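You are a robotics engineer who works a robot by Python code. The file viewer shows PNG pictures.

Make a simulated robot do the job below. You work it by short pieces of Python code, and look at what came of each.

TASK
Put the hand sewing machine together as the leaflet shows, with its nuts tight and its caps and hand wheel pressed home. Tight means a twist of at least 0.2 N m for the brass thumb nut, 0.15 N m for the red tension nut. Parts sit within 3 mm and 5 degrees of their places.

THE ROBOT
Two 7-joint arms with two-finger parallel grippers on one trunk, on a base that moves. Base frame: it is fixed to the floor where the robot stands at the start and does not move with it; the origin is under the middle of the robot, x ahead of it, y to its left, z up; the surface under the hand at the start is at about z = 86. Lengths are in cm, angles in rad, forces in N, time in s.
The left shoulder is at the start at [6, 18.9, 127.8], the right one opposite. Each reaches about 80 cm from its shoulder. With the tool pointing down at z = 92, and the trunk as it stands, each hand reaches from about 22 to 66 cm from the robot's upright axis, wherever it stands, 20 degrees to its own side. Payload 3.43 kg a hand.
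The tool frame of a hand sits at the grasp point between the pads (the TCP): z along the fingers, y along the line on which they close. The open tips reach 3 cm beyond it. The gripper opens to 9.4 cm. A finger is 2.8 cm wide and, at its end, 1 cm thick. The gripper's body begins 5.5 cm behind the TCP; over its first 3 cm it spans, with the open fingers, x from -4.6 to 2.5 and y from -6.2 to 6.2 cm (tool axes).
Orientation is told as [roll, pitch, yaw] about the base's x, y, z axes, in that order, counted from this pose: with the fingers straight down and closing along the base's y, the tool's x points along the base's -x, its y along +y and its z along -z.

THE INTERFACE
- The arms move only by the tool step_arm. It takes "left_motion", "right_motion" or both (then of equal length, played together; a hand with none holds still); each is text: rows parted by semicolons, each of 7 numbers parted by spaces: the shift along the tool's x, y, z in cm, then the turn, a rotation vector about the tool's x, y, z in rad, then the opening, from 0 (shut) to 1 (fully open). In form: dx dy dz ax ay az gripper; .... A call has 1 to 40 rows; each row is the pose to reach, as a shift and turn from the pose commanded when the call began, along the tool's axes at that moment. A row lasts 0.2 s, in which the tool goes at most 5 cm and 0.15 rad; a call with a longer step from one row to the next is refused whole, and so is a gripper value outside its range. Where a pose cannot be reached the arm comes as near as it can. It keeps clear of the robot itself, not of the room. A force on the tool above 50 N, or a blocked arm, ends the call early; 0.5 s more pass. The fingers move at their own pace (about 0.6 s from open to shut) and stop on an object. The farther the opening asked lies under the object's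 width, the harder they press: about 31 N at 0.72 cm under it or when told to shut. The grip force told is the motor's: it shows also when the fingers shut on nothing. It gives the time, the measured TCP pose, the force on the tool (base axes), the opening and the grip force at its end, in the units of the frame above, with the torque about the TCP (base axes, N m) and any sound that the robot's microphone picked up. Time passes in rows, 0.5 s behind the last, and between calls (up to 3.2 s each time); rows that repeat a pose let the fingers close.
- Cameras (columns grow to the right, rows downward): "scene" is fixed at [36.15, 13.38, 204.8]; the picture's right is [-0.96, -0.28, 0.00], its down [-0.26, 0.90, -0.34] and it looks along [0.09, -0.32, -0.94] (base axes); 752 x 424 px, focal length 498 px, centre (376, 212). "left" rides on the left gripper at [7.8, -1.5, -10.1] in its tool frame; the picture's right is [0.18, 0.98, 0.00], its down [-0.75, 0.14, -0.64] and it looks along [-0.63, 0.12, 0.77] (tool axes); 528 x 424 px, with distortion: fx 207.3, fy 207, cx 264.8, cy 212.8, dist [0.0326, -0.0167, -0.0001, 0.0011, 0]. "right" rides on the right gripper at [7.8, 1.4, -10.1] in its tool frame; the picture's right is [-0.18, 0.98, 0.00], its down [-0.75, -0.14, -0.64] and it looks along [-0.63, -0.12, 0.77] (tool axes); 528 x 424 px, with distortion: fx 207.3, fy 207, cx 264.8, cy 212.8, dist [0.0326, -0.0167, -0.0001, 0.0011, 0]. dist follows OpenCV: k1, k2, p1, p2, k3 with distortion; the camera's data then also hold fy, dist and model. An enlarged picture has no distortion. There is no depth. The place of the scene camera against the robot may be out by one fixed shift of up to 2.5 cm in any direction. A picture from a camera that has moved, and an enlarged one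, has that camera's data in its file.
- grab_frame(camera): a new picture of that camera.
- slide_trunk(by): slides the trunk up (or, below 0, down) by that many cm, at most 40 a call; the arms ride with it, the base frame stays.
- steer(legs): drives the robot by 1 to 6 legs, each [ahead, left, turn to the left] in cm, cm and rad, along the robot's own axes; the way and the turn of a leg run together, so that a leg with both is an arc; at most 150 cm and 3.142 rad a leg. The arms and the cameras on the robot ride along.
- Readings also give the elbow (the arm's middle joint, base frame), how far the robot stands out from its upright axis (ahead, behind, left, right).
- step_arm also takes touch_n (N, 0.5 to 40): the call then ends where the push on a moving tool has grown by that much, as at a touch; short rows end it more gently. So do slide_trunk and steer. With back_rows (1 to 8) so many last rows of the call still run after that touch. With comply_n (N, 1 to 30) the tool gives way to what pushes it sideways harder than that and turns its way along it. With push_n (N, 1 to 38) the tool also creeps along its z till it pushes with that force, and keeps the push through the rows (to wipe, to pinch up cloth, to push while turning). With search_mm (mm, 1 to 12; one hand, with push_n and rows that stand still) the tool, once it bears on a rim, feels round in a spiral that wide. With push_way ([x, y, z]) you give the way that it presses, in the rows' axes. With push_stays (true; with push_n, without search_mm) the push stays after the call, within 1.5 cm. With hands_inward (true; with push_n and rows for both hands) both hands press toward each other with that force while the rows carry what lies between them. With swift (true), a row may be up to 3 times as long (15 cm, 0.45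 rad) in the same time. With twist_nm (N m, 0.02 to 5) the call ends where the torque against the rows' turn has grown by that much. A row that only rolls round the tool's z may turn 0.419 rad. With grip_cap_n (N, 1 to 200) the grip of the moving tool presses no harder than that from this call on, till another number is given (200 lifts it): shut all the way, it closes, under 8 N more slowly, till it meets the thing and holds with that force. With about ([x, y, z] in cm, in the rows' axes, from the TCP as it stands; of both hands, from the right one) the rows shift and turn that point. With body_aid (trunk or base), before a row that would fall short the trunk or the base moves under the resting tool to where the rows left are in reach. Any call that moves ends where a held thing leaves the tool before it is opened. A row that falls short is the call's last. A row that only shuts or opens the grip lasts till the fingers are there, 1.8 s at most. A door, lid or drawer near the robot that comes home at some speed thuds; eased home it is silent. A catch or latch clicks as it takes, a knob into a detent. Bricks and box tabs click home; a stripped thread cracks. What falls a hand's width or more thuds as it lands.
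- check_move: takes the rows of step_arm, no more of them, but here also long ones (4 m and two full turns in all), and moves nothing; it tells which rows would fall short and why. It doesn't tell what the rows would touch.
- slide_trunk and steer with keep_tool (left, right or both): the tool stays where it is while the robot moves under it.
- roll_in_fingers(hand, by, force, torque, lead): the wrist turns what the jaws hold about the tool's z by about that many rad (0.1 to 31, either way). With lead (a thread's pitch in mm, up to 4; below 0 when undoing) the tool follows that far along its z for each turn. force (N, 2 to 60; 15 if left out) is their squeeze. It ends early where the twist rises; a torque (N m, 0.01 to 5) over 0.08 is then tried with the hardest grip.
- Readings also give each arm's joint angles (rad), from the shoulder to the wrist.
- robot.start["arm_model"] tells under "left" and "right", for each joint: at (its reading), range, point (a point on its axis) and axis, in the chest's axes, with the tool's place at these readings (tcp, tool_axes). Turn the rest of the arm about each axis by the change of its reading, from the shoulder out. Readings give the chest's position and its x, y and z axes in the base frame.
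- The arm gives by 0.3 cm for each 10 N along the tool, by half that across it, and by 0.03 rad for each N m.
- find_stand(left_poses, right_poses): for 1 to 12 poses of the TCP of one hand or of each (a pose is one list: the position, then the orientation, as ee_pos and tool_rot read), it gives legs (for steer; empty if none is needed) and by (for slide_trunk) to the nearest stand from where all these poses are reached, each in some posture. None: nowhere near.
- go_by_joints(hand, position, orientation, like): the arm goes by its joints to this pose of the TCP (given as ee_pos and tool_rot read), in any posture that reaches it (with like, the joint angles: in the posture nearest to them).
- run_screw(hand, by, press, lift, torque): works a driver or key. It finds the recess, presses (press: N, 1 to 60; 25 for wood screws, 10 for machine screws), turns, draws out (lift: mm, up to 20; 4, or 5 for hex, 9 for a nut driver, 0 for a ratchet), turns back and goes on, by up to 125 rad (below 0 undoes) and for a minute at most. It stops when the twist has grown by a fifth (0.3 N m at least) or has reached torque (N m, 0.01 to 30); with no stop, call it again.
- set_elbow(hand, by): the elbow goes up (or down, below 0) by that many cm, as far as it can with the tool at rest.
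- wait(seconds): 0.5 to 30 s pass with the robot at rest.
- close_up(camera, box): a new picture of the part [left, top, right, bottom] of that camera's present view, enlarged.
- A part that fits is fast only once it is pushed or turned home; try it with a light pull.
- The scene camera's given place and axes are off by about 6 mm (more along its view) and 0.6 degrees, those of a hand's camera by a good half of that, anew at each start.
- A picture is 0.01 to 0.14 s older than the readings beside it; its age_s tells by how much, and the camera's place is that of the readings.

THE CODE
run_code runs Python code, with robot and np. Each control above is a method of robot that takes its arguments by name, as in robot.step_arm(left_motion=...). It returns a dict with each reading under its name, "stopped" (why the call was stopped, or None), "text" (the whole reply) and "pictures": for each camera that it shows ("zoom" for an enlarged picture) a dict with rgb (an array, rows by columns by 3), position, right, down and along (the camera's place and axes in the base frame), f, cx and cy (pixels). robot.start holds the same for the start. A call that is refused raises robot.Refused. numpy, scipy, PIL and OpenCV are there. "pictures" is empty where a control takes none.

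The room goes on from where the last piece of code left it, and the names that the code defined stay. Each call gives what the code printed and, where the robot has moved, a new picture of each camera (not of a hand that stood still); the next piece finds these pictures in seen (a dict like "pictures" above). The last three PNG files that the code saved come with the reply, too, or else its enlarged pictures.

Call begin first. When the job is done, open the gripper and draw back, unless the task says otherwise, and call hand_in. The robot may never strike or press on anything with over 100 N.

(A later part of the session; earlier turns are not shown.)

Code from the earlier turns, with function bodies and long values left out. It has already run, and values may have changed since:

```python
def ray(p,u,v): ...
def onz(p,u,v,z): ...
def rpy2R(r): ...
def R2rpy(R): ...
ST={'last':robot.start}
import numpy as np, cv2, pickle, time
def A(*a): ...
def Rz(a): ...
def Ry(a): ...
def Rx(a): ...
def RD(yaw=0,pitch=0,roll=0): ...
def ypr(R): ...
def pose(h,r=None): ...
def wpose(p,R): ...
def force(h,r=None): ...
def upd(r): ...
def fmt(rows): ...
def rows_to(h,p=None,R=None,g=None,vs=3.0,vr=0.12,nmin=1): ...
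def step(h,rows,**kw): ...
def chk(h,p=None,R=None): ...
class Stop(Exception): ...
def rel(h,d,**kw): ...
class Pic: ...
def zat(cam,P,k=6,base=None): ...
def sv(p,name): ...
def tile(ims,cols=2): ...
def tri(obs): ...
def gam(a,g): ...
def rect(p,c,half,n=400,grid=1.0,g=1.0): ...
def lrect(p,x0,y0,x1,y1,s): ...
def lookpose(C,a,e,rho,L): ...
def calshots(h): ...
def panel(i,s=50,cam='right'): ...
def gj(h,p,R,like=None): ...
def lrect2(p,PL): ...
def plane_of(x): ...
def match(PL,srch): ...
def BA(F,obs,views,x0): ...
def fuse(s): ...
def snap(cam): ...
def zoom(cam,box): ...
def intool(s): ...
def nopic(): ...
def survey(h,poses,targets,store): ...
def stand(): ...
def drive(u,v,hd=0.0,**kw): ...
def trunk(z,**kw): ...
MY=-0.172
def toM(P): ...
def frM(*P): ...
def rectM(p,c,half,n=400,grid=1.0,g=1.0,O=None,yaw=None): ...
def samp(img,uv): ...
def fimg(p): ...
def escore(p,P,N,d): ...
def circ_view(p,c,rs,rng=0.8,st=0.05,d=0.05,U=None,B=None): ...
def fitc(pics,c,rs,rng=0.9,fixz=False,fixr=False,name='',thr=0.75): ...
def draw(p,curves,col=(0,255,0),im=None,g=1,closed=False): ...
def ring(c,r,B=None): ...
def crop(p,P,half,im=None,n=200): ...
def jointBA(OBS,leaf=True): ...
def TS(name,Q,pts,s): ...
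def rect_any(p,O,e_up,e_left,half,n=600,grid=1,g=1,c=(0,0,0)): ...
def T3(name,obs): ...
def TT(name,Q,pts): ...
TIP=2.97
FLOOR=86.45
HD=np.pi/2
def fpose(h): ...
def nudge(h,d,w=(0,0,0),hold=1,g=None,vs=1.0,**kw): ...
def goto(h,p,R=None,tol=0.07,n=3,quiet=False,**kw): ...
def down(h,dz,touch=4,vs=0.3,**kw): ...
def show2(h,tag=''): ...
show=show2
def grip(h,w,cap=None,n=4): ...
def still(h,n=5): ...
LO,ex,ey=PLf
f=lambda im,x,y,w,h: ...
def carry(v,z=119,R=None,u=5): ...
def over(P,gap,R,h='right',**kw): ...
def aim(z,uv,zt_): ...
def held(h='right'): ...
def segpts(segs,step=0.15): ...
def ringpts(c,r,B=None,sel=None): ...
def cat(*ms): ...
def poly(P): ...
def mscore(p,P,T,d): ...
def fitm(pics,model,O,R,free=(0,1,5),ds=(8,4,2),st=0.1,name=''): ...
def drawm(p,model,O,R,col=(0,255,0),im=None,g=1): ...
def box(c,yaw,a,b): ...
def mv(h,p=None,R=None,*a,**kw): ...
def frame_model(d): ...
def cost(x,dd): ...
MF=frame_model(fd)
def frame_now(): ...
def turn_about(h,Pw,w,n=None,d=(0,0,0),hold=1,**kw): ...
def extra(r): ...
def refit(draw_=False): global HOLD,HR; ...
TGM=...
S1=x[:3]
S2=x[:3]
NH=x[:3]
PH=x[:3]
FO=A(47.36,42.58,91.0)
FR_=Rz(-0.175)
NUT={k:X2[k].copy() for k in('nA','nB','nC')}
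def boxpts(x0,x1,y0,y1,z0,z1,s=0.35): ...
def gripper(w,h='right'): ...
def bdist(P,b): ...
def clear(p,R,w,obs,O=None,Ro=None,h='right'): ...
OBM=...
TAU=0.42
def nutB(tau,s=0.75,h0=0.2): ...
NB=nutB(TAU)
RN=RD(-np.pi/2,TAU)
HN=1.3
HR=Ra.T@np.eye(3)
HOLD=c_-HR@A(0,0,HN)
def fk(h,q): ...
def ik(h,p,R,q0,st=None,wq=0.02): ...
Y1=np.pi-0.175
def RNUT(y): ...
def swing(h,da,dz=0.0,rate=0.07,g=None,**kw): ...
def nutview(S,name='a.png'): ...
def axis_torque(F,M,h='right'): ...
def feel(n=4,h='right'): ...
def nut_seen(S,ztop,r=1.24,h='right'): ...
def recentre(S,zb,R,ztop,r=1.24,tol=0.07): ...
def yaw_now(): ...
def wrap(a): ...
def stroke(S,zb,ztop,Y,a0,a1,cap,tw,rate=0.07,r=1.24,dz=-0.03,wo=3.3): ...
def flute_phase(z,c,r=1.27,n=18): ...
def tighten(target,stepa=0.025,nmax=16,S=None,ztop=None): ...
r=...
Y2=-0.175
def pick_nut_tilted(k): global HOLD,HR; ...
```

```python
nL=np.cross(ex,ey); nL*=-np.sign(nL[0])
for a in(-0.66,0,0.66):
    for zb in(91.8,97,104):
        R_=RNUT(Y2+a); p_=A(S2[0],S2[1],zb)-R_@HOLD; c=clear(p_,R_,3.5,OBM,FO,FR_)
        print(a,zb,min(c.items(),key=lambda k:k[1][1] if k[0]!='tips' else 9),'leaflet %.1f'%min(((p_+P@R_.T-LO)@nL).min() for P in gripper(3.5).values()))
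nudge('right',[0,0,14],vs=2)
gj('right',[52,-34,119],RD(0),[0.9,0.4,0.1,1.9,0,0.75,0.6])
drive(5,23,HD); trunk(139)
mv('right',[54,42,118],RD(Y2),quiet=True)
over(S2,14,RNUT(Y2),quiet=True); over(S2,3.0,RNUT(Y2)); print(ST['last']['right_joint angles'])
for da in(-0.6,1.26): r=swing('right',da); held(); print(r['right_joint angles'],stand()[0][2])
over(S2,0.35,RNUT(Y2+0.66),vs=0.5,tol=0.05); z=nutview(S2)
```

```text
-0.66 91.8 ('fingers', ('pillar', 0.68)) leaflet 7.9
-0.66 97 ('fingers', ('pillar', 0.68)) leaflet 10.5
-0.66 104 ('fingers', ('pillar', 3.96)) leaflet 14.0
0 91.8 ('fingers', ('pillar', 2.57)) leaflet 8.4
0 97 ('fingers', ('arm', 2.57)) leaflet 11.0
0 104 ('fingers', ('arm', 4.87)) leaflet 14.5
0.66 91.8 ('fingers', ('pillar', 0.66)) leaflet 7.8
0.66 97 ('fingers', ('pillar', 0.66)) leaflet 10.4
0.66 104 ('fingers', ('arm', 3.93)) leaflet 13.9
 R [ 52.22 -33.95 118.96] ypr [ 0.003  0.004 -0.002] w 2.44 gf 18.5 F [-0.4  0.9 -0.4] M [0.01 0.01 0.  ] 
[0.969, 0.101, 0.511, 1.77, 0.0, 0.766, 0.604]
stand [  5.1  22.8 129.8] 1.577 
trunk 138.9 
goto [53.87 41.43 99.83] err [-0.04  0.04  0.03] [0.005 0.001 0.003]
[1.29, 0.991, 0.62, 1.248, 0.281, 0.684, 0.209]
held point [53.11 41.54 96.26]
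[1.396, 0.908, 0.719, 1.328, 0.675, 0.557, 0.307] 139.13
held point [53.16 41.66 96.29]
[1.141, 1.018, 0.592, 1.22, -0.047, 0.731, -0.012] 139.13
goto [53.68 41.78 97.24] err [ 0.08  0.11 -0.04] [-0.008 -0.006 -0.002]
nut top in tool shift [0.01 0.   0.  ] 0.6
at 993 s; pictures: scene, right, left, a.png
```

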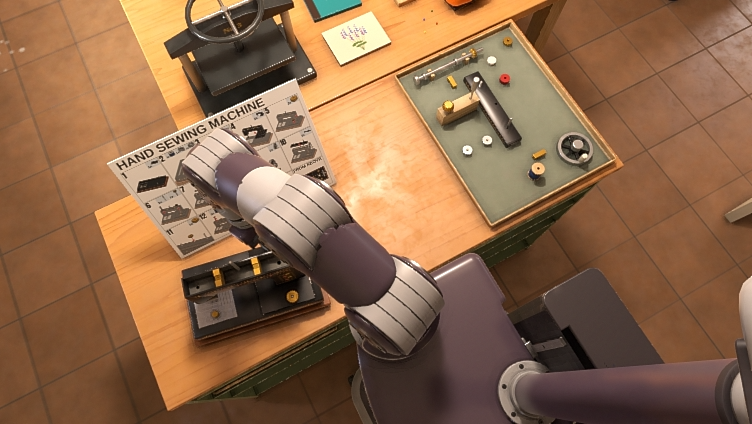

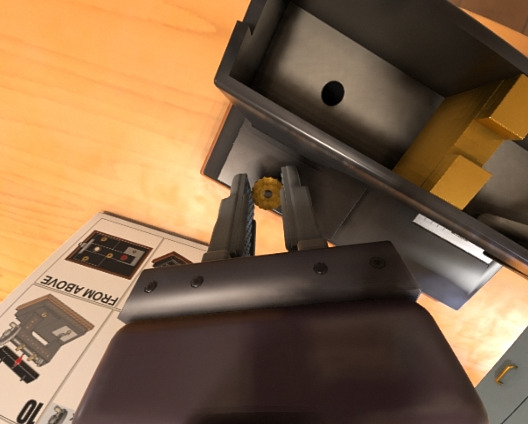

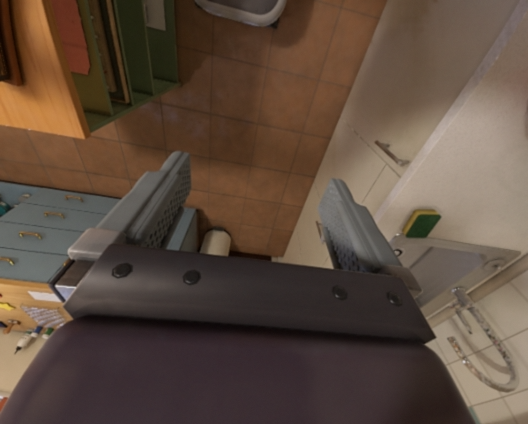

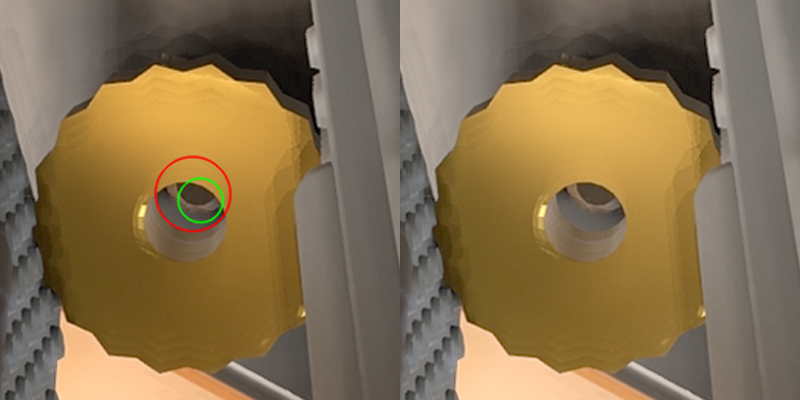

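```python
st=down('right',1.9,touch=4,vs=0.06); P=held()
if P[2]<92.5:
    nudge('right',[0,0,-0.12],vs=0.04); feel()
    r=swing('right',-1.26,dz=-0.04,rate=0.05,twist_nm=0.2); feel(); tot=1.26; ZS=[]
    for i in range(11):
        st,z,t_=stroke(S2,91.92,93.48-0.02*i,Y2,0.66,-0.6,20,0.2); ZS.append(z); tot-=t_
        if st: break
    print(tot); sv(tile([crop(z,S2,0.8,gam(z.rgb,0.6),200) for z in ZS[::2]],6),'a.png')
else: z=nutview(S2)
```

```text
> stopped in row 28 (right hand): touch
 R [53.76 41.79 95.86] ypr [0.489 0.422 0.007] w 2.43 gf 18.4 F [-2.2 -1.   3.1] M [-0.02  0.05  0.02] STOPPED
held point [53.17 41.51 92.3 ]
   F [-2.2 -1.3  4.5] Tz 0.009
   F [-2.6  0.5  4.4] Tz -0.010
nut [53.23 41.52] s 0.66 w 2.43 turned -1.25 F [1.  3.1 1.9] Tz 0.03 
nut [53.25 41.57] s 0.65 w 2.39 turned -1.26 F [ 0.1  1.4 -0.7] Tz -0.02 
nut [53.18 41.47] s 0.67 w 2.42 turned -1.26 F [-2.9  4.9  2.6] Tz -0.00 
nut [53.13 41.5 ] s 0.67 w 2.42 turned -1.26 F [-0.3  4.5 -0.4] Tz 0.01 
nut [53.1  41.52] s 0.71 w 2.41 turned -1.26 F [-0.6  3.5  0.1] Tz 0.03 
nut [53.1 41.4] s 0.70 w 2.42 turned -1.25 F [-2.   5.3  1.9] Tz 0.03 
nut [53.13 41.47] s 0.70 w 2.40 turned -1.26 F [2.2 0.7 1.7] Tz -0.00 
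nut [53.15 41.47] s 0.69 w 2.40 turned -1.27 F [ 0.9 -1.9  0.8] Tz -0.00 
nut [53.18 41.47] s 0.68 w 2.40 turned -1.26 F [ 2.1 -1.7  0. ] Tz 0.01 
nut [53.15 41.5 ] s 0.71 w 2.42 turned -1.26 F [ 1.4 -1.3  0.7] Tz -0.03 
nut [53.1 41.5] s 0.68 w 2.39 turned -1.25 F [2.4 1.9 1.3] Tz 0.02 
15.104999999999999
at 1114 s; pictures: scene, right, a.png
```

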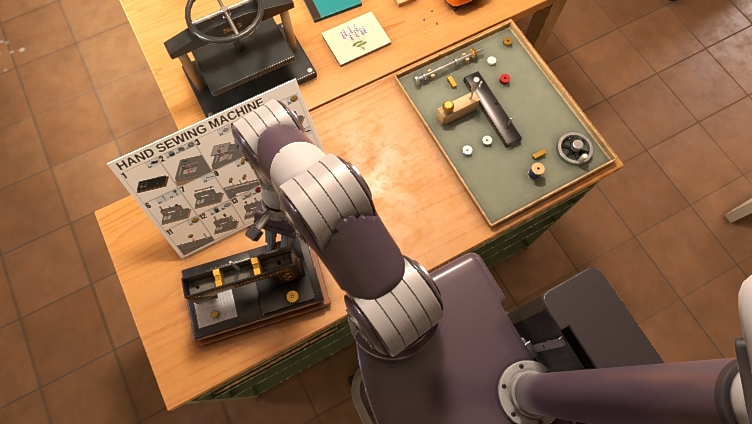

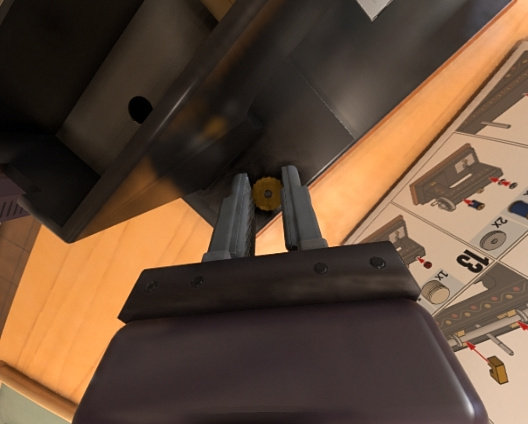

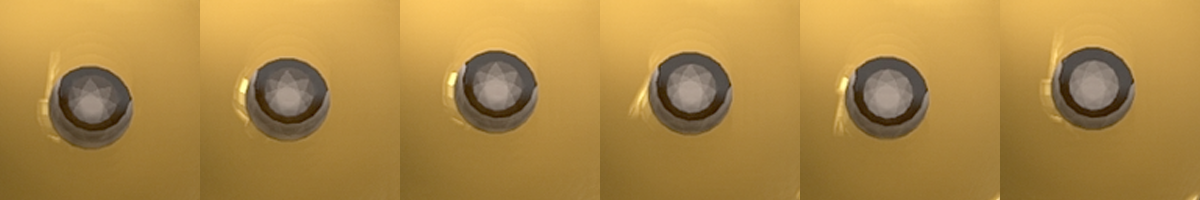

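```python
for i in range(14):
    st,z,t_=stroke(S2,91.87,max(93.1,93.26-0.02*i),Y2,0.66,-0.6,20,0.2); ZS.append(z); tot-=t_
    if st: break
print(tot,wrap(yaw_now()-Y2))
def tighten(target,Y,amin=-0.6,stepa=0.06,nmax=12,need=2):
    y0=yaw_now(); k=0
    for i in range(nmax):
        if wrap(yaw_now()-Y)-stepa<amin: print('end of stroke'); return False
        r=swing('right',-stepa,rate=0.012,twist_nm=0.5); F,M=force('right'); T=axis_torque(F,M)
        print('   turned %.3f'%wrap(yaw_now()-y0),'Tz %.3f'%T,'F',F.round(1),'w',ST['last']['right_gripper_width'])
        k+=T>=target
        if k>=need or r['stopped']: return True
    return False
if st:
    step('right',[[0,0,0,0,0,0,0]]*3,grip_cap_n=200); ok=tighten(0.29,Y2)
nopic()
```

```text
nut [53.15 41.52] s 0.70 w 2.40 turned -1.26 F [2.6 1.4 1.5] Tz 0.00 
nut [53.18 41.5 ] s 0.69 w 2.40 turned -1.26 F [-1.   3.7  1.7] Tz 0.03 
nut [53.18 41.57] s 0.69 w 2.40 turned -1.26 F [1.6 4.1 1.3] Tz 0.04 
nut [53.13 41.42] s 0.68 w 2.40 turned -1.26 F [0.5 3.5 2.3] Tz 0.06 
nut [53.1  41.47] s 0.69 w 2.42 turned -1.26 F [3.  1.2 2.3] Tz 0.05 
nut [53.15 41.5 ] s 0.69 w 2.41 turned -1.27 F [2.2 1.7 0.8] Tz 0.03 
nut [53.15 41.47] s 0.69 w 2.41 turned -1.25 F [0.3 4.2 1.6] Tz 0.03 
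nut [53.13 41.47] s 0.68 w 2.41 turned -1.25 F [ 0.6 -1.4  0.2] Tz -0.00 
   > stopped in row 12 (right hand): the torque grew by the amount asked; the commanded pose is now the measured one
nut [53.2 41.5] s 0.69 w 2.40 turned -0.74 F [ 0.7 -2.7  1. ] Tz -0.03 STOP
25.906999999999996 -0.07699999999999996
   turned -0.052 Tz 0.221 F [-1.9  0.9  1.4] w 2.41
   turned -0.109 Tz 0.149 F [-1.6 -0.9 -0.8] w 2.41
   turned -0.171 Tz 0.271 F [ 0.2 -1.5  1.3] w 2.41
   turned -0.226 Tz 0.254 F [-2.1  0.3  0.6] w 2.41
   turned -0.289 Tz 0.191 F [-1.  -0.9  1.9] w 2.4
   turned -0.345 Tz 0.276 F [-1.8 -0.9  1.4] w 2.4
   turned -0.408 Tz 0.191 F [-0.2 -1.6  0. ] w 2.4
   turned -0.472 Tz 0.198 F [-0.3 -2.1  0.2] w 2.4
end of stroke
at 1212 s; pictures: scene, n.png
```

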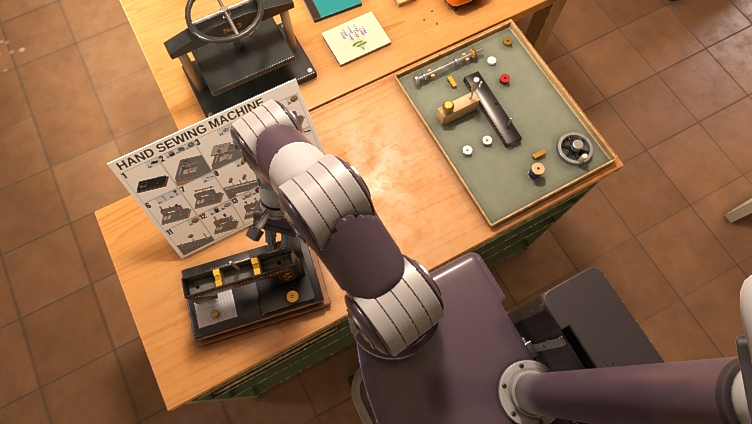

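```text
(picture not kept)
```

```python
step('right',[[0,0,0,0,0,0,3.3/9.4]]*2); swing('right',wrap(Y2+0.5-yaw_now()),rate=0.12)
c_,s_,zA=recentre(S2,91.87,pose('right')[1],93.1)
step('right',[[0,0,0,0,0,0,0]]*3,grip_cap_n=200); y0=yaw_now(); ok=tighten(0.30,Y2,nmax=14,need=3)
zB=zat('right',S2,6); print(wrap(yaw_now()-y0),[flute_phase(z,circ_view(z,[S2[0],S2[1],93.1],(1.24,.33),0.3,0.01,0.03)[0]) for z in(zA,zB)])
nopic()
```

```text
turned -0.048 Tz 0.235 F [-0.6  0.6  1.1] w 2.49
   turned -0.112 Tz 0.179 F [0.2 1.3 1.7] w 2.49
   turned -0.176 Tz 0.071 F [1.5 0.2 0.4] w 2.48
   turned -0.234 Tz 0.086 F [-1.3  3.7  0. ] w 2.46
   turned -0.299 Tz 0.012 F [-1.3  3.2  2.2] w 2.45
   turned -0.356 Tz -0.031 F [-1.5  4.4 -0.2] w 2.4
   turned -0.406 Tz 0.149 F [-1.6  5.8  0. ] w 2.4
   turned -0.466 Tz 0.313 F [-0.3  3.3  2.5] w 2.38
   turned -0.524 Tz 0.334 F [-1.1  5.4  0.2] w 2.4
   turned -0.588 Tz 0.332 F [-0.8  3.7  2. ] w 2.4
-0.5880000000000001 [(np.float32(0.015794387), 18), (np.float32(0.15080945), 18)]
at 1230 s; pictures: scene, right, n.png
```

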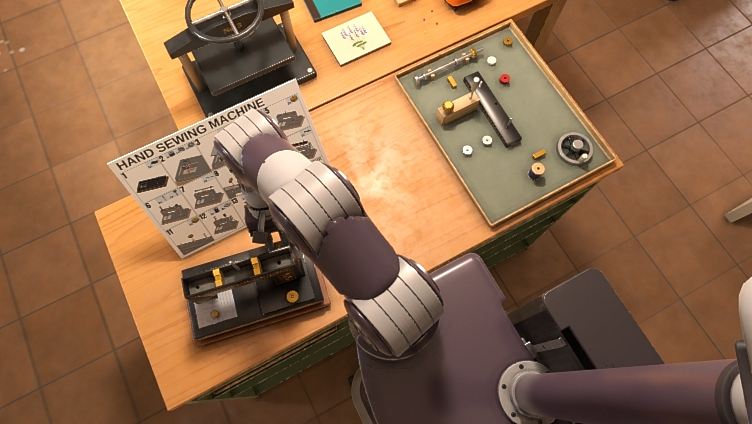

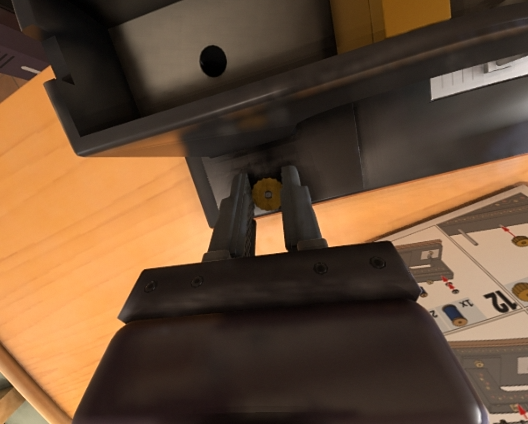

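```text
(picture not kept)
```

```python
zA=zB; y0=yaw_now(); ok=tighten(0.9,Y2,stepa=0.04,nmax=2,need=3)
zB=zat('right',S2,6); print(wrap(yaw_now()-y0),[flute_phase(z,circ_view(z,[S2[0],S2[1],93.1],(1.24,.33),0.3,0.01,0.03)[0]) for z in(zA,zB)])
step('right',[[0,0,0,0,0,0,3.5/9.4]]*2)
swing('right',wrap(Y2-yaw_now()),rate=0.1); nudge('right',[1.0,-0.2,12],vs=1.5); mv('right',[54,42,118],RD(Y2),quiet=True)
grip('right',9.4,n=2)
V2={}
TGM.update(n1=(A(S1[0],S1[1],92.5),6),n2=(A(S2[0],S2[1],92.5),6))
survey('right',[([48.5,47,115],RD(1.4)),([50,58,115],RD(1.4)),([52,50,115],RD(MY)),([41,45,112],RD(MY)),([49,44,115],RD(-1.3))],TGM,V2)
o,r_=fitm(V2['all'],MF,FO,FR_,ds=(5,2.5,1.5))
for k,S in(('n1',S1),('n2',S2)): fitc(V2[k],[S[0],S[1],93.1],(1.24,.33),rng=0.4,name=k)
x,ps,off=fitc(V2['nh'],NH,(0.33,),rng=0.3,name='nh'); NH2=x[:3]
x,ps,off=fitc(V2['ph'],PH,(0.42,),rng=0.3,name='ph'); PH2=x[:3]
sv(tile([crop(z,TGM[k][0],2.2,gam(z.rgb,0.6),240) for k in('n1','n2') for z in V2[k]],5),'a.png')
```

```text
turned -0.036 Tz 0.290 F [ 0.3  2.9 -0.3] w 2.4
   turned -0.081 Tz 0.237 F [-2.1  5.2  0.2] w 2.4
-0.0810000000000004 [(np.float32(0.15080945), 18), (np.float32(0.09416414), 18)]
grip R [ 53.85  41.94 118.23] ypr [-0.177 -0.008 -0.005] w 9.37 gf 0.0 F [-0.5 -0.5  0.2] M [0.01 0.01 0.01] 
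 O [47.32 42.54 91.  ] turn [0.    0.    0.001] score 0.37
n1 [41.36 43.56 93.14  1.28  0.27] views [0, 1, 2, 3] score 0.62 spread [0.05 0.05]
n2 [53.09 41.49 93.19  1.25  0.34] views [0, 3] score 0.77 spread [0.01 0.  ]
nh [ 50.38  59.67 101.02   0.33] views [0, 1, 2] score 0.71 spread [0.05 0.03]
ph [ 47.3   42.57 101.04   0.43] views [0, 1, 3] score 0.68 spread [0.06 0.02]
at 1253 s; pictures: scene, right, a.png
```

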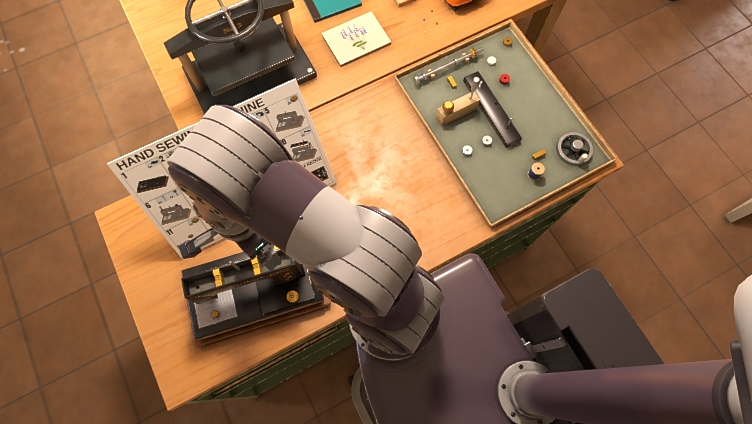

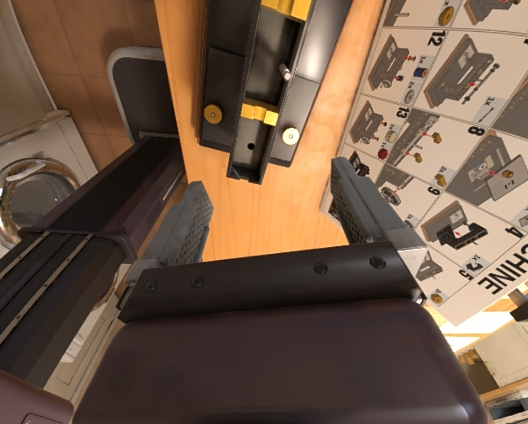

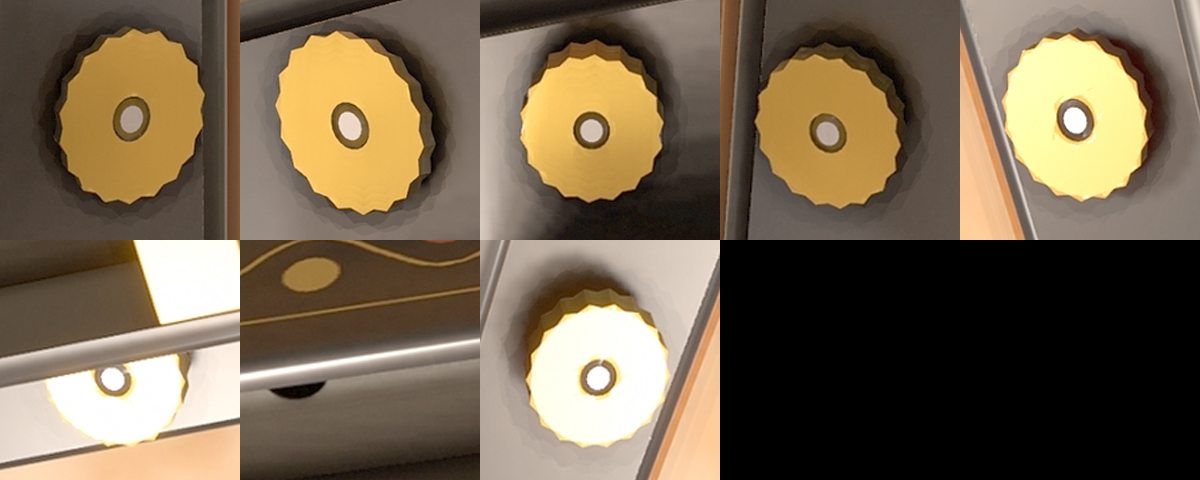

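```python
FO=A(47.32,42.55,91.0); FR_=Rz(-0.175); NH=A(50.37,59.66,101.04); PH=A(47.32,42.58,101.05)
mv('right',[52,40,120],RD(0),quiet=True); trunk(131)
carry(-36,R=RD(0),z=116)
VN={}
survey('right',[([66,-15,107],RD(0)),([60,-15,104],RD(0,-0.35)),([67.2,-20,107],RD(1.2)),([67.2,-12,108],RD(-1.3))],{'top':(A(67.2,-18.5,99.8),6),'bar':(A(67.2,-18.5,95.5),3),'gear':(A(67.2,-11.57,92.8),6)},VN)
x,ps,off=fitc(VN['top'],[67.2,-18.5,99.85],(0.52,),rng=0.4,name='bar top'); NBT=x[:3]
x,ps,off=fitc(VN['gear'],[67.2,-11.57,93.6],(0.72,),rng=0.4,name='gear top'); GT=x[:3]
sv(tile(VN['bar'][:3]+VN['gear'][:3],3),'a.png')
```

```text
trunk 131.5 
stand [  5.3 -36.7 131.5] 1.583 
bar top [ 67.2  -18.44  99.88   0.63] views [1, 2, 3] score 0.55 spread [0.02 0.02]
gear top [ 67.56 -12.29  92.93   0.77] views [0, 1, 3] score 0.29 spread [0.08 0.06]
at 1274 s; pictures: scene, right, left, a.png
```

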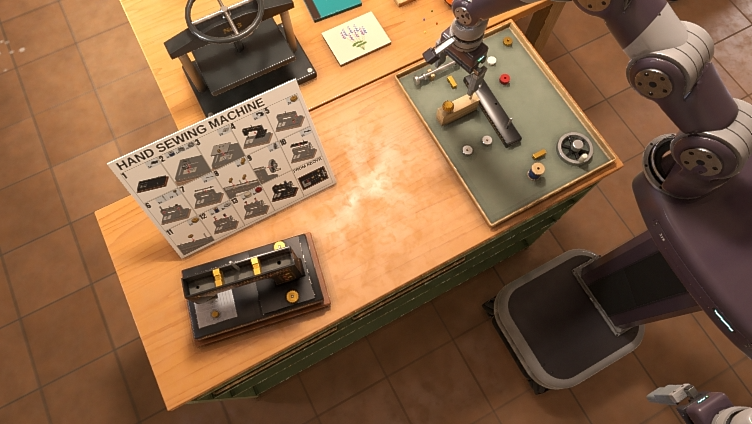

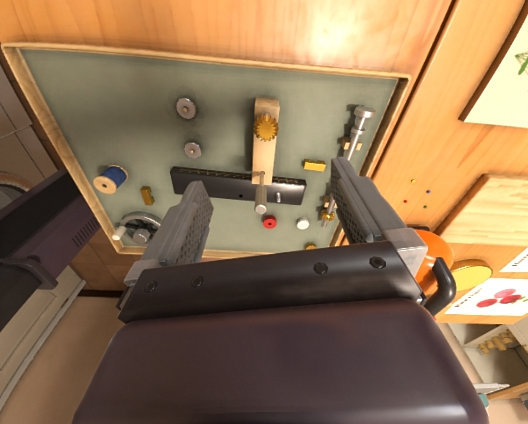

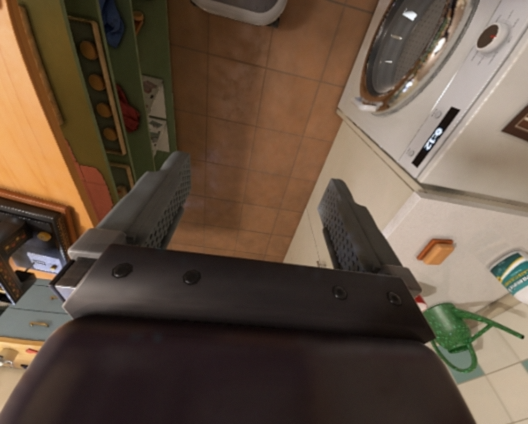

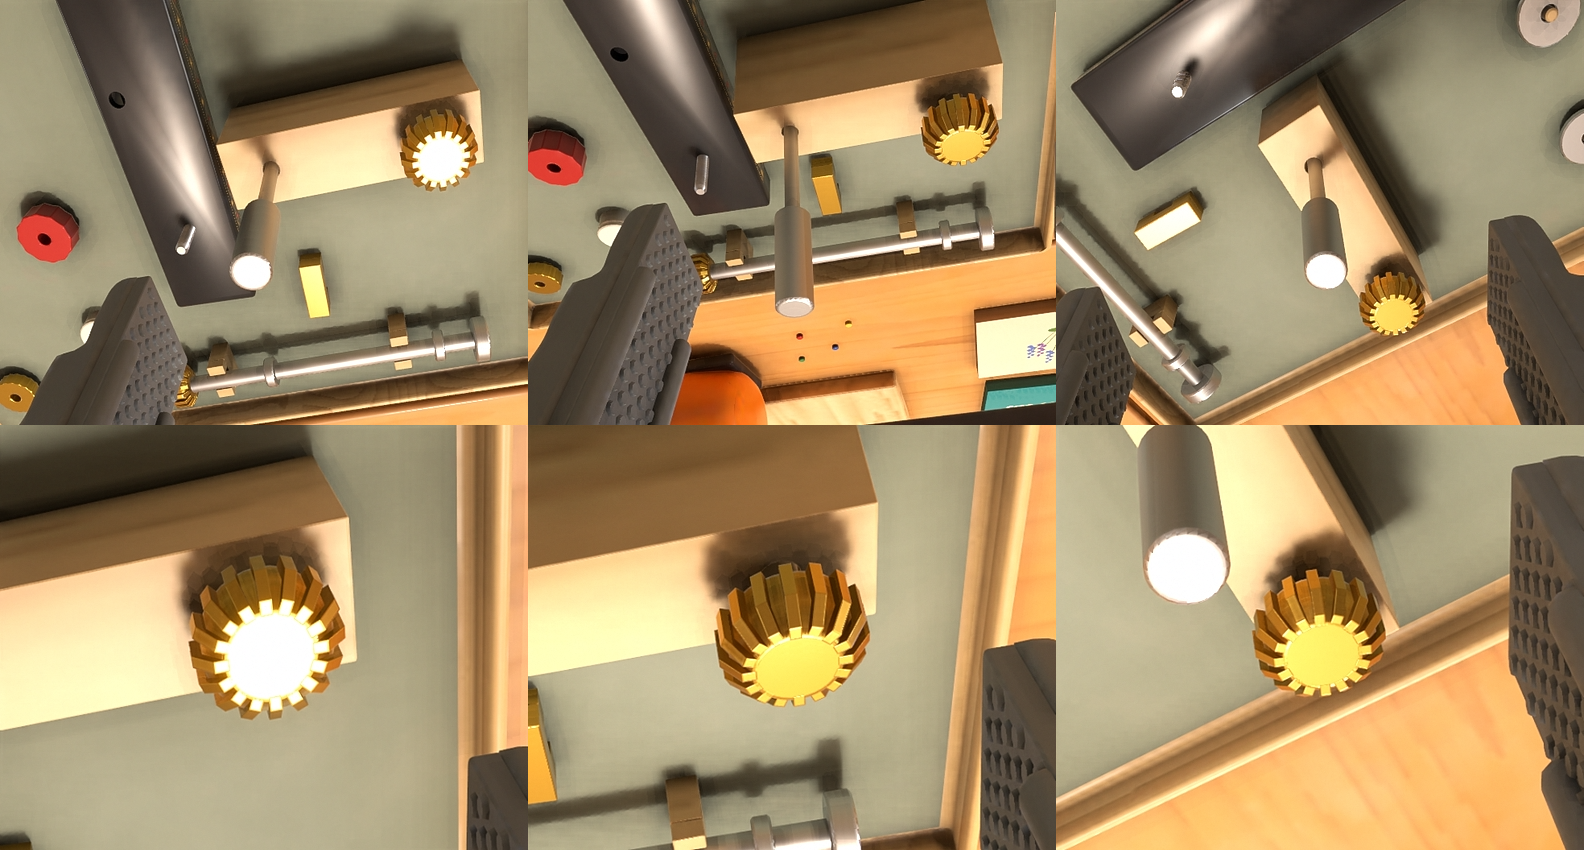

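```python
NBB=TT('bar at block',VN['bar'],[(271,168),(262,131),(258,165)]); GT=TT('gear top',VN['gear'],[(271,229),(268,241),(263,230)])
z=VN['bar'][1]; o,d=z.ray(264,206); t=(NBT[0]-0.63-o[0])/d[0]; print('head bottom',o+t*d)
goto('right',NBT+A(0,0,6),RD(0),g=3.0/9.4,quiet=True)
goto('right',NBT+A(0,0,TIP-1.1),RD(0),vs=0.7,tol=0.06)
za=zat('right',NBT,5); ca,s_=circ_view(za,NBT,(0.6,),0.3,0.02,0.03); pa,Ra=za.tp; print(Ra.T@(ca-pa),s_)
grip('right',0,cap=15)
z=zat('right',NBT-A(0,0,4),3); sv(tile([draw(za,[ring(ca,0.6)]),z]),'a.png')
```

```text
bar at block [ 67.3  -18.57  91.08] [0.02 0.02 0.04]
gear top [ 67.32 -11.57  93.48] [0.02 0.01 0.01]
head bottom [ 66.573 -18.311  95.802]
goto [ 67.13 -18.41 101.68] err [ 0.08 -0.03  0.07] [0.004 0.002 0.007]
[-0.112  0.042  1.8  ] 0.512917
grip R [ 67.22 -18.46 101.69] ypr [-0.004 -0.001 -0.001] w 1.32 gf 14.1 F [1.3 0.2 0.1] M [ 0.   -0.04  0.01]
at 1284 s; pictures: scene, right, a.png
```

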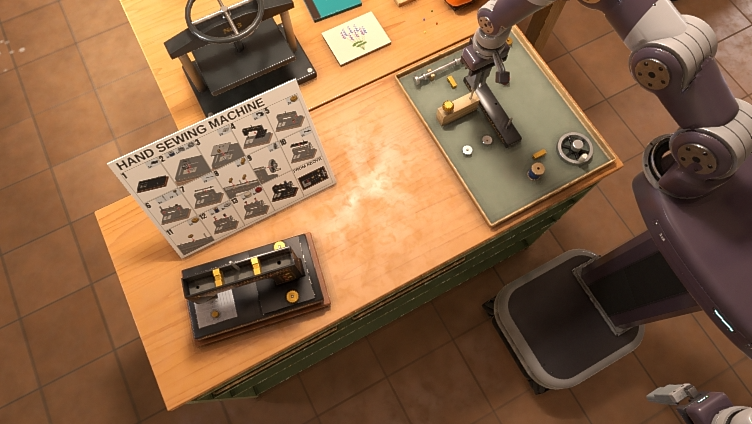

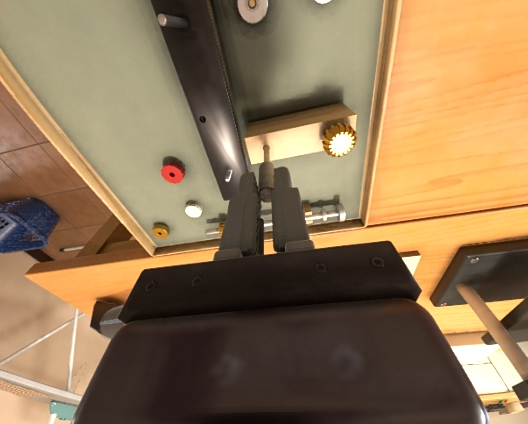

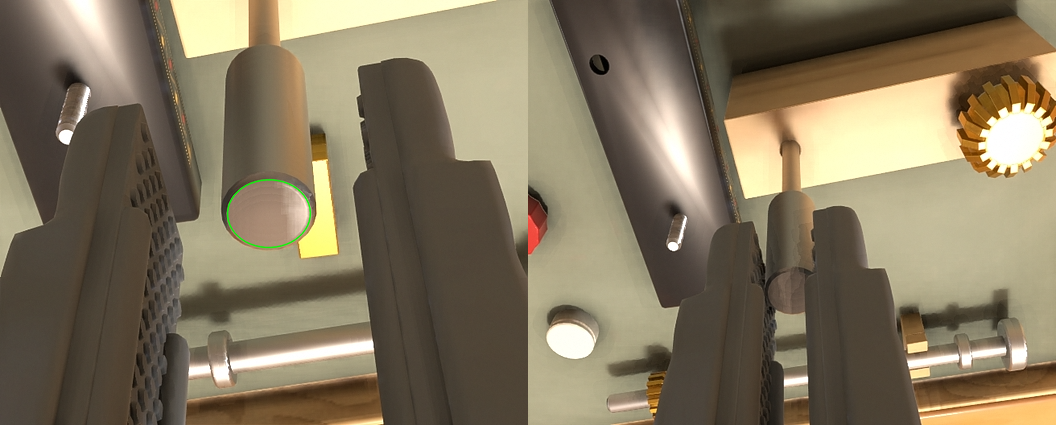

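```python
r=nudge('right',[0,0,7],vs=0.3,touch_n=6); show('right')
if not r['stopped']:
    mv('right',[56,-4,114],RD(0),vs=1.5,hold=2)
    p_,R_=fpose('right'); tipg=p_+R_@A(-0.1,0,15); zo=zat('right',tipg,6); zo2=zat('right',p_+R_@A(0,0,8),3)
    zs=zat('scene',p_+R_@A(0,0,9),6)
    sv(tile([zo,zo2,zs],3),'a.png')
```

```text
R [ 67.03 -18.4  108.88] ypr [-0.004 -0.001 -0.001] w 1.32 gf 14.2 F [ 0.9 -0.7 -0.3] M [-0.    0.01  0.02] 
 R [ 55.93  -3.99 113.98] ypr [-0.004  0.    -0.001] w 1.32 gf 14.5 F [-0.6  0.9  0. ] M [ 0.01 -0.03 -0.05]
at 1292 s; pictures: scene, right
```

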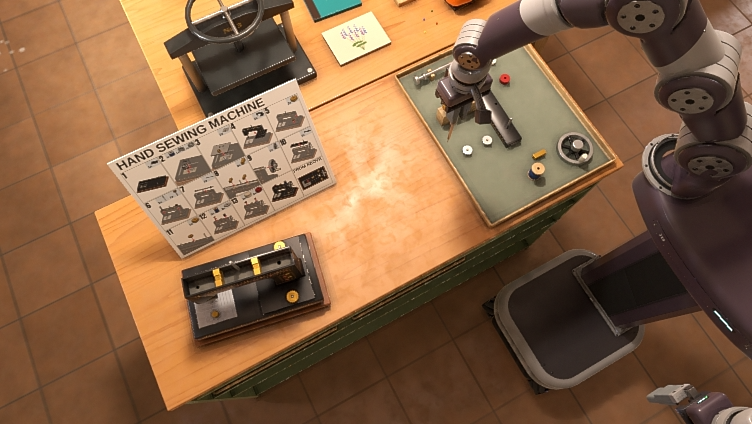

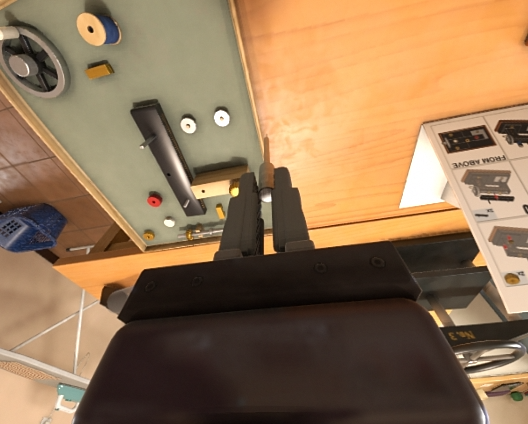

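```python
_sv=sv
def sv(p,name):
    a=p.rgb if hasattr(p,'rgb') else p
    if a.shape[1]>1584: a=cv2.resize(a,None,fx=1584/a.shape[1],fy=1584/a.shape[1],interpolation=cv2.INTER_AREA); print('(picture scaled)')
    _sv(a,name)
mv('right',[44,-11,107],RD(0),vs=1.5,hold=2)
p_,R_=fpose('right'); zo=zat('right',p_+R_@A(-0.1,0,11),6); zs=zat('scene',p_+R_@A(0,0,9),6)
sv(tile([draw(zo,[[p_+R_@A(-0.1,0,z_)] for z_ in(5.85,13,15)]),draw(zs,[[p_+R_@A(-0.1,0,z_)] for z_ in(5.85,13,15)])]),'a.png')
```

```text
R [ 44.08 -11.06 106.84] ypr [ 0.004 -0.001 -0.001] w 1.32 gf 14.3 F [ 0.1  0.  -1.6] M [ 0.01 -0.01  0.  ]
at 1295 s; pictures: scene, right, a.png
```

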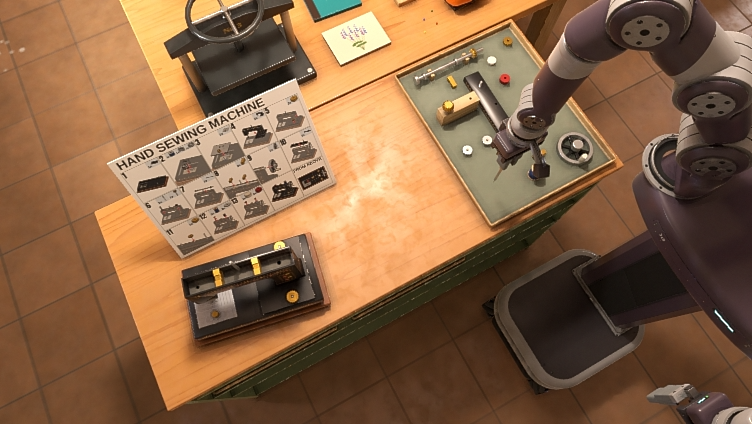

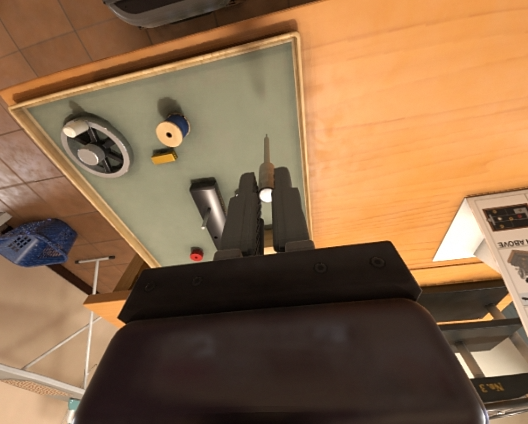

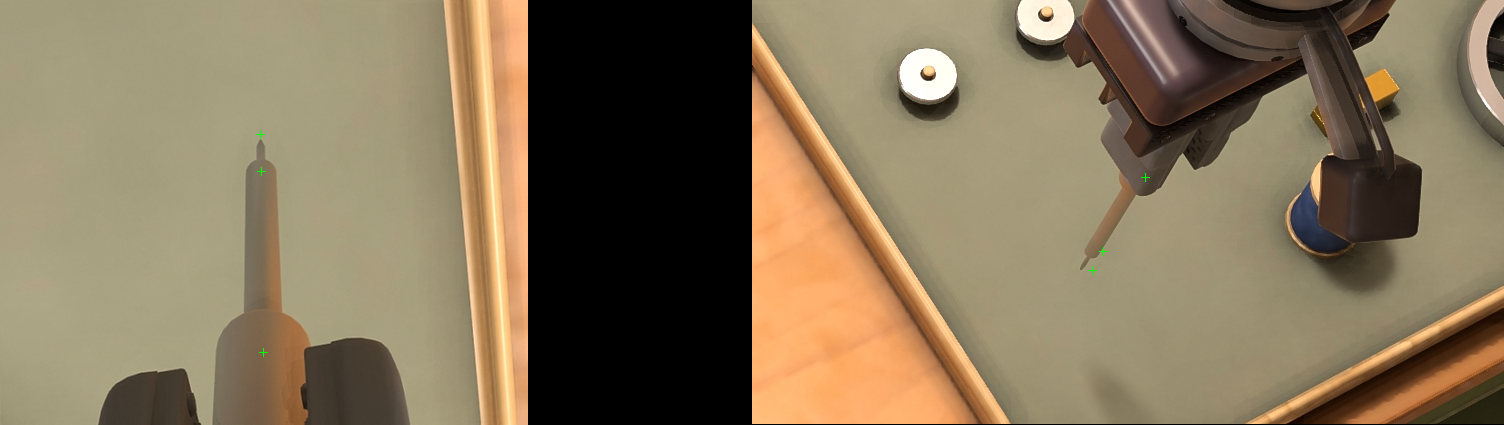

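```python
HOLD=A(-0.1,0.0,13.3)   # end of the rod
mv('right',[50,-10,117],quiet=True); trunk(139.5)
drive(5,25,HD)
RB=RD(1.4)
mv('right',[NH[0],NH[1],125],RB,quiet=True)
over(NH,6,RB,quiet=True,vs=1.0); over(NH,2.2,RB,vs=0.6); print(ST['last']['right_joint angles'])
def barview(name='a.png'):
    z=zat('right',NH+A(0,0,1),6); zt=intool(z); im=draw(z,[ring(NH,0.33)],g=0.7); im=draw(zt,[ring(HOLD,0.3)],(255,0,0),im)
    sv(tile([im,gam(z.rgb,0.6)]),name); return z
z=barview()
```

```text
trunk 139.6 
stand [  5.2  24.6 139.5] 1.568 
goto [ 50.39  59.58 116.5 ] err [-0.04 -0.01  0.04] [ 0.002 -0.     0.002]
[0.73, 0.74, 0.045, 1.913, -0.003, 0.443, -0.557]
at 1311 s; pictures: scene, right, left, a.png
```

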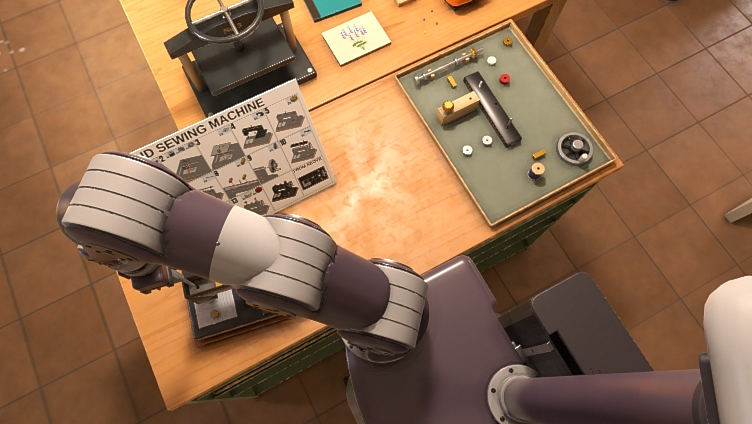

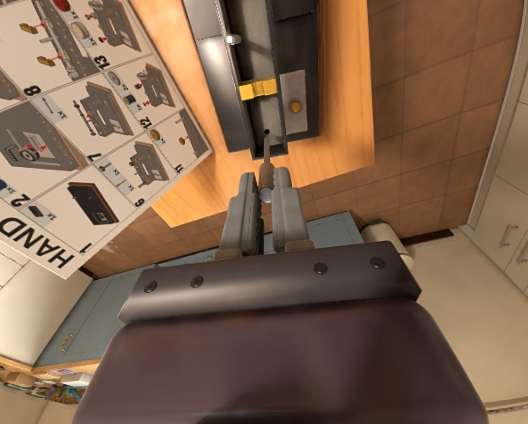

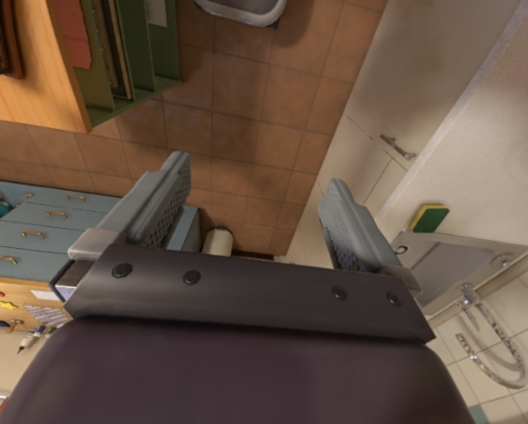

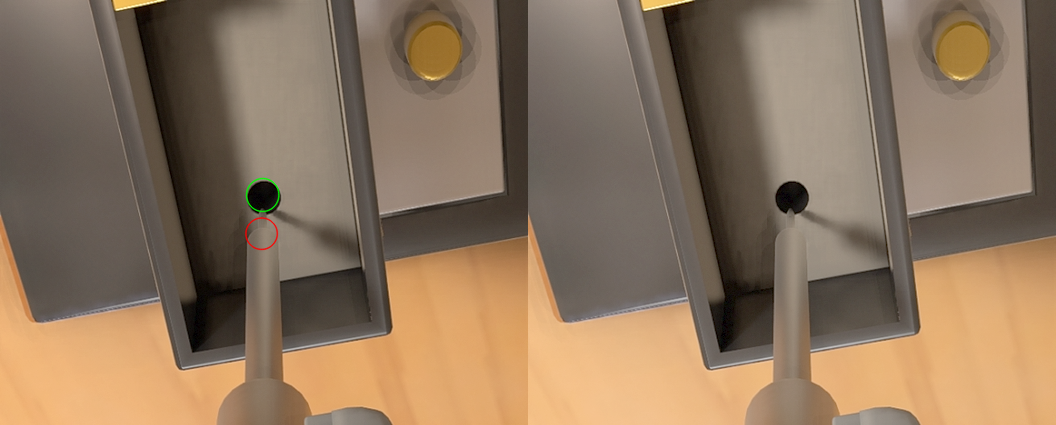

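```python
HOLD=A(-0.1,0.0,12.85)
d=aim(z,(264,197),NH[2]); nudge('right',[d[0],d[1],0])
st=down('right',2.3,touch=3,vs=0.1); held(); z=barview()
```

```text
aim [ 50.35  59.72 101.04] d [-0.05  0.06 -2.61]
 R [ 50.39  59.5  114.37] ypr [ 1.398  0.003 -0.   ] w 1.32 gf 14.3 F [-0.3 -1.   0.1] M [-0.06  0.03  0.01] 
held point [ 50.35  59.6  101.54]
at 1316 s; pictures: scene, right, a.png
```

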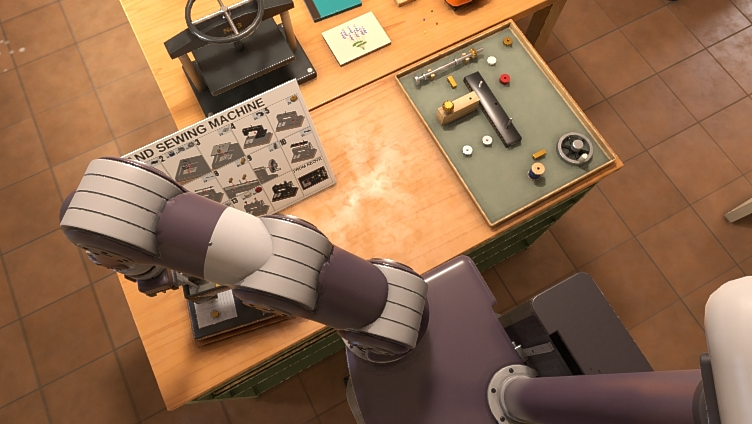

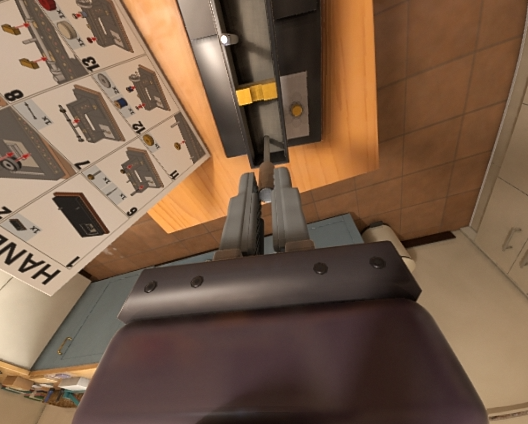

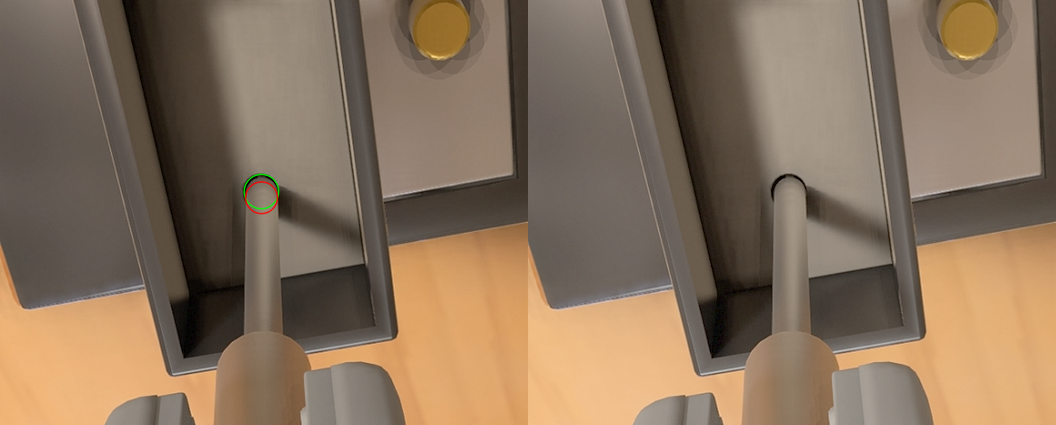

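```python
st=down('right',1.5,touch=4,vs=0.08); held()
if not st: st=down('right',5.4,touch=4,vs=0.2); held()
if not st: st=down('right',1.0,touch=4,vs=0.06); held()
z=zat('right',NH+A(0,0,2),4); sv(gam(z.rgb,0.7),'a.png')
```

```text
R [ 50.3   59.61 112.82] ypr [1.398 0.001 0.   ] w 1.32 gf 14.6 F [ 0.8  0.  -0.5] M [ 0.02  0.01 -0.03] 
held point [50.33 59.74 99.88]
 R [ 50.32  59.64 107.4 ] ypr [1.398 0.001 0.   ] w 1.32 gf 14.3 F [-0.1 -0.7 -1.3] M [ 0.01 -0.01 -0.04] 
held point [50.32 59.69 94.52]
   > stopped in row 11 (right hand): touch
 R [ 50.37  59.5  106.85] ypr [1.398 0.001 0.   ] w 1.32 gf 14.3 F [ 0.2 -0.7  0.4] M [ 0.01 -0.02 -0.03] STOPPED
held point [50.32 59.72 94.05]
at 1329 s; pictures: scene, right, a.png
```

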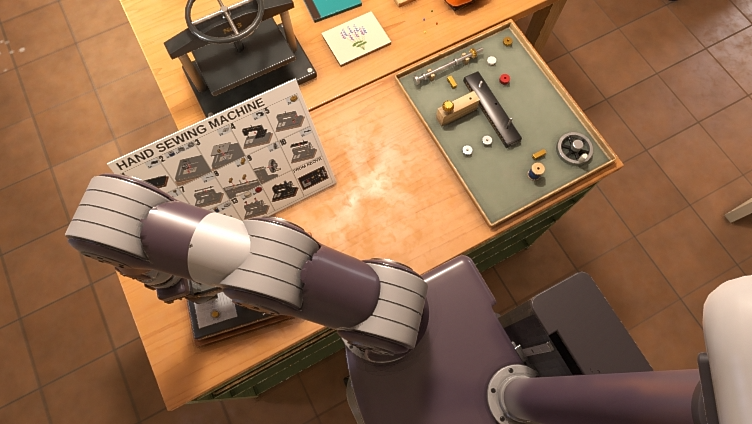

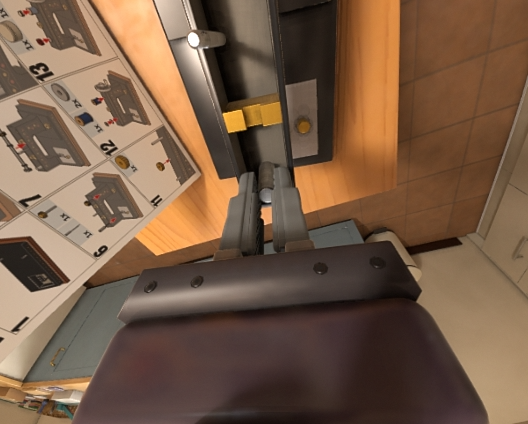

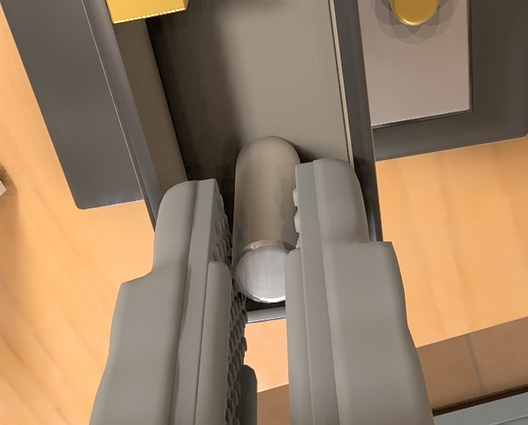

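```python
nudge('right',[0,0,0.15]); grip('right',1.85,n=3); nudge('right',[0,0,8],vs=1.5)
z1=zat('right',NH+A(0,0,4),5); print(circ_view(z1,NH+A(0,0,4.05),(0.6,),0.4,0.02,0.03))
carry(-34,R=RD(0),z=121); trunk(131)
mv('right',[64,-11.5,103],RD(0,-0.3),g=4.4/9.4,quiet=True); mv('right',[63.5,-11.5,97.5],RD(0,-0.55),quiet=True,hold=2)
z2=zat('right',GT-A(0,0,1),6)
mv('right',[64,-11.5,102],RD(0,-0.2),quiet=True)
goto('right',GT+A(0,0,6),RD(0))
sv(tile([gam(z1.rgb,0.7),rect_any(z2,A(GT[0],GT[1],0),A(0,0,1.),A(0,1.,0),2.2,425,0.5,0.7,c=(92.5,0,0))]),'a.png')
```

```text
grip R [ 50.4   59.62 107.06] ypr [ 1.398  0.003 -0.   ] w 1.85 gf 0.1 F [ 0.6  0.  -0.7] M [ 0.01  0.   -0.02] 
(array([ 50.31,  59.74, 105.09]), np.float32(0.57975096))
stand [  5.  -33.7 139.5] 1.571 
trunk 131.1 
goto [ 67.24 -11.53  99.45] err [ 0.07 -0.04  0.03] [ 0.003 -0.    -0.   ]
at 1348 s; pictures: scene, right, left, a.png
```

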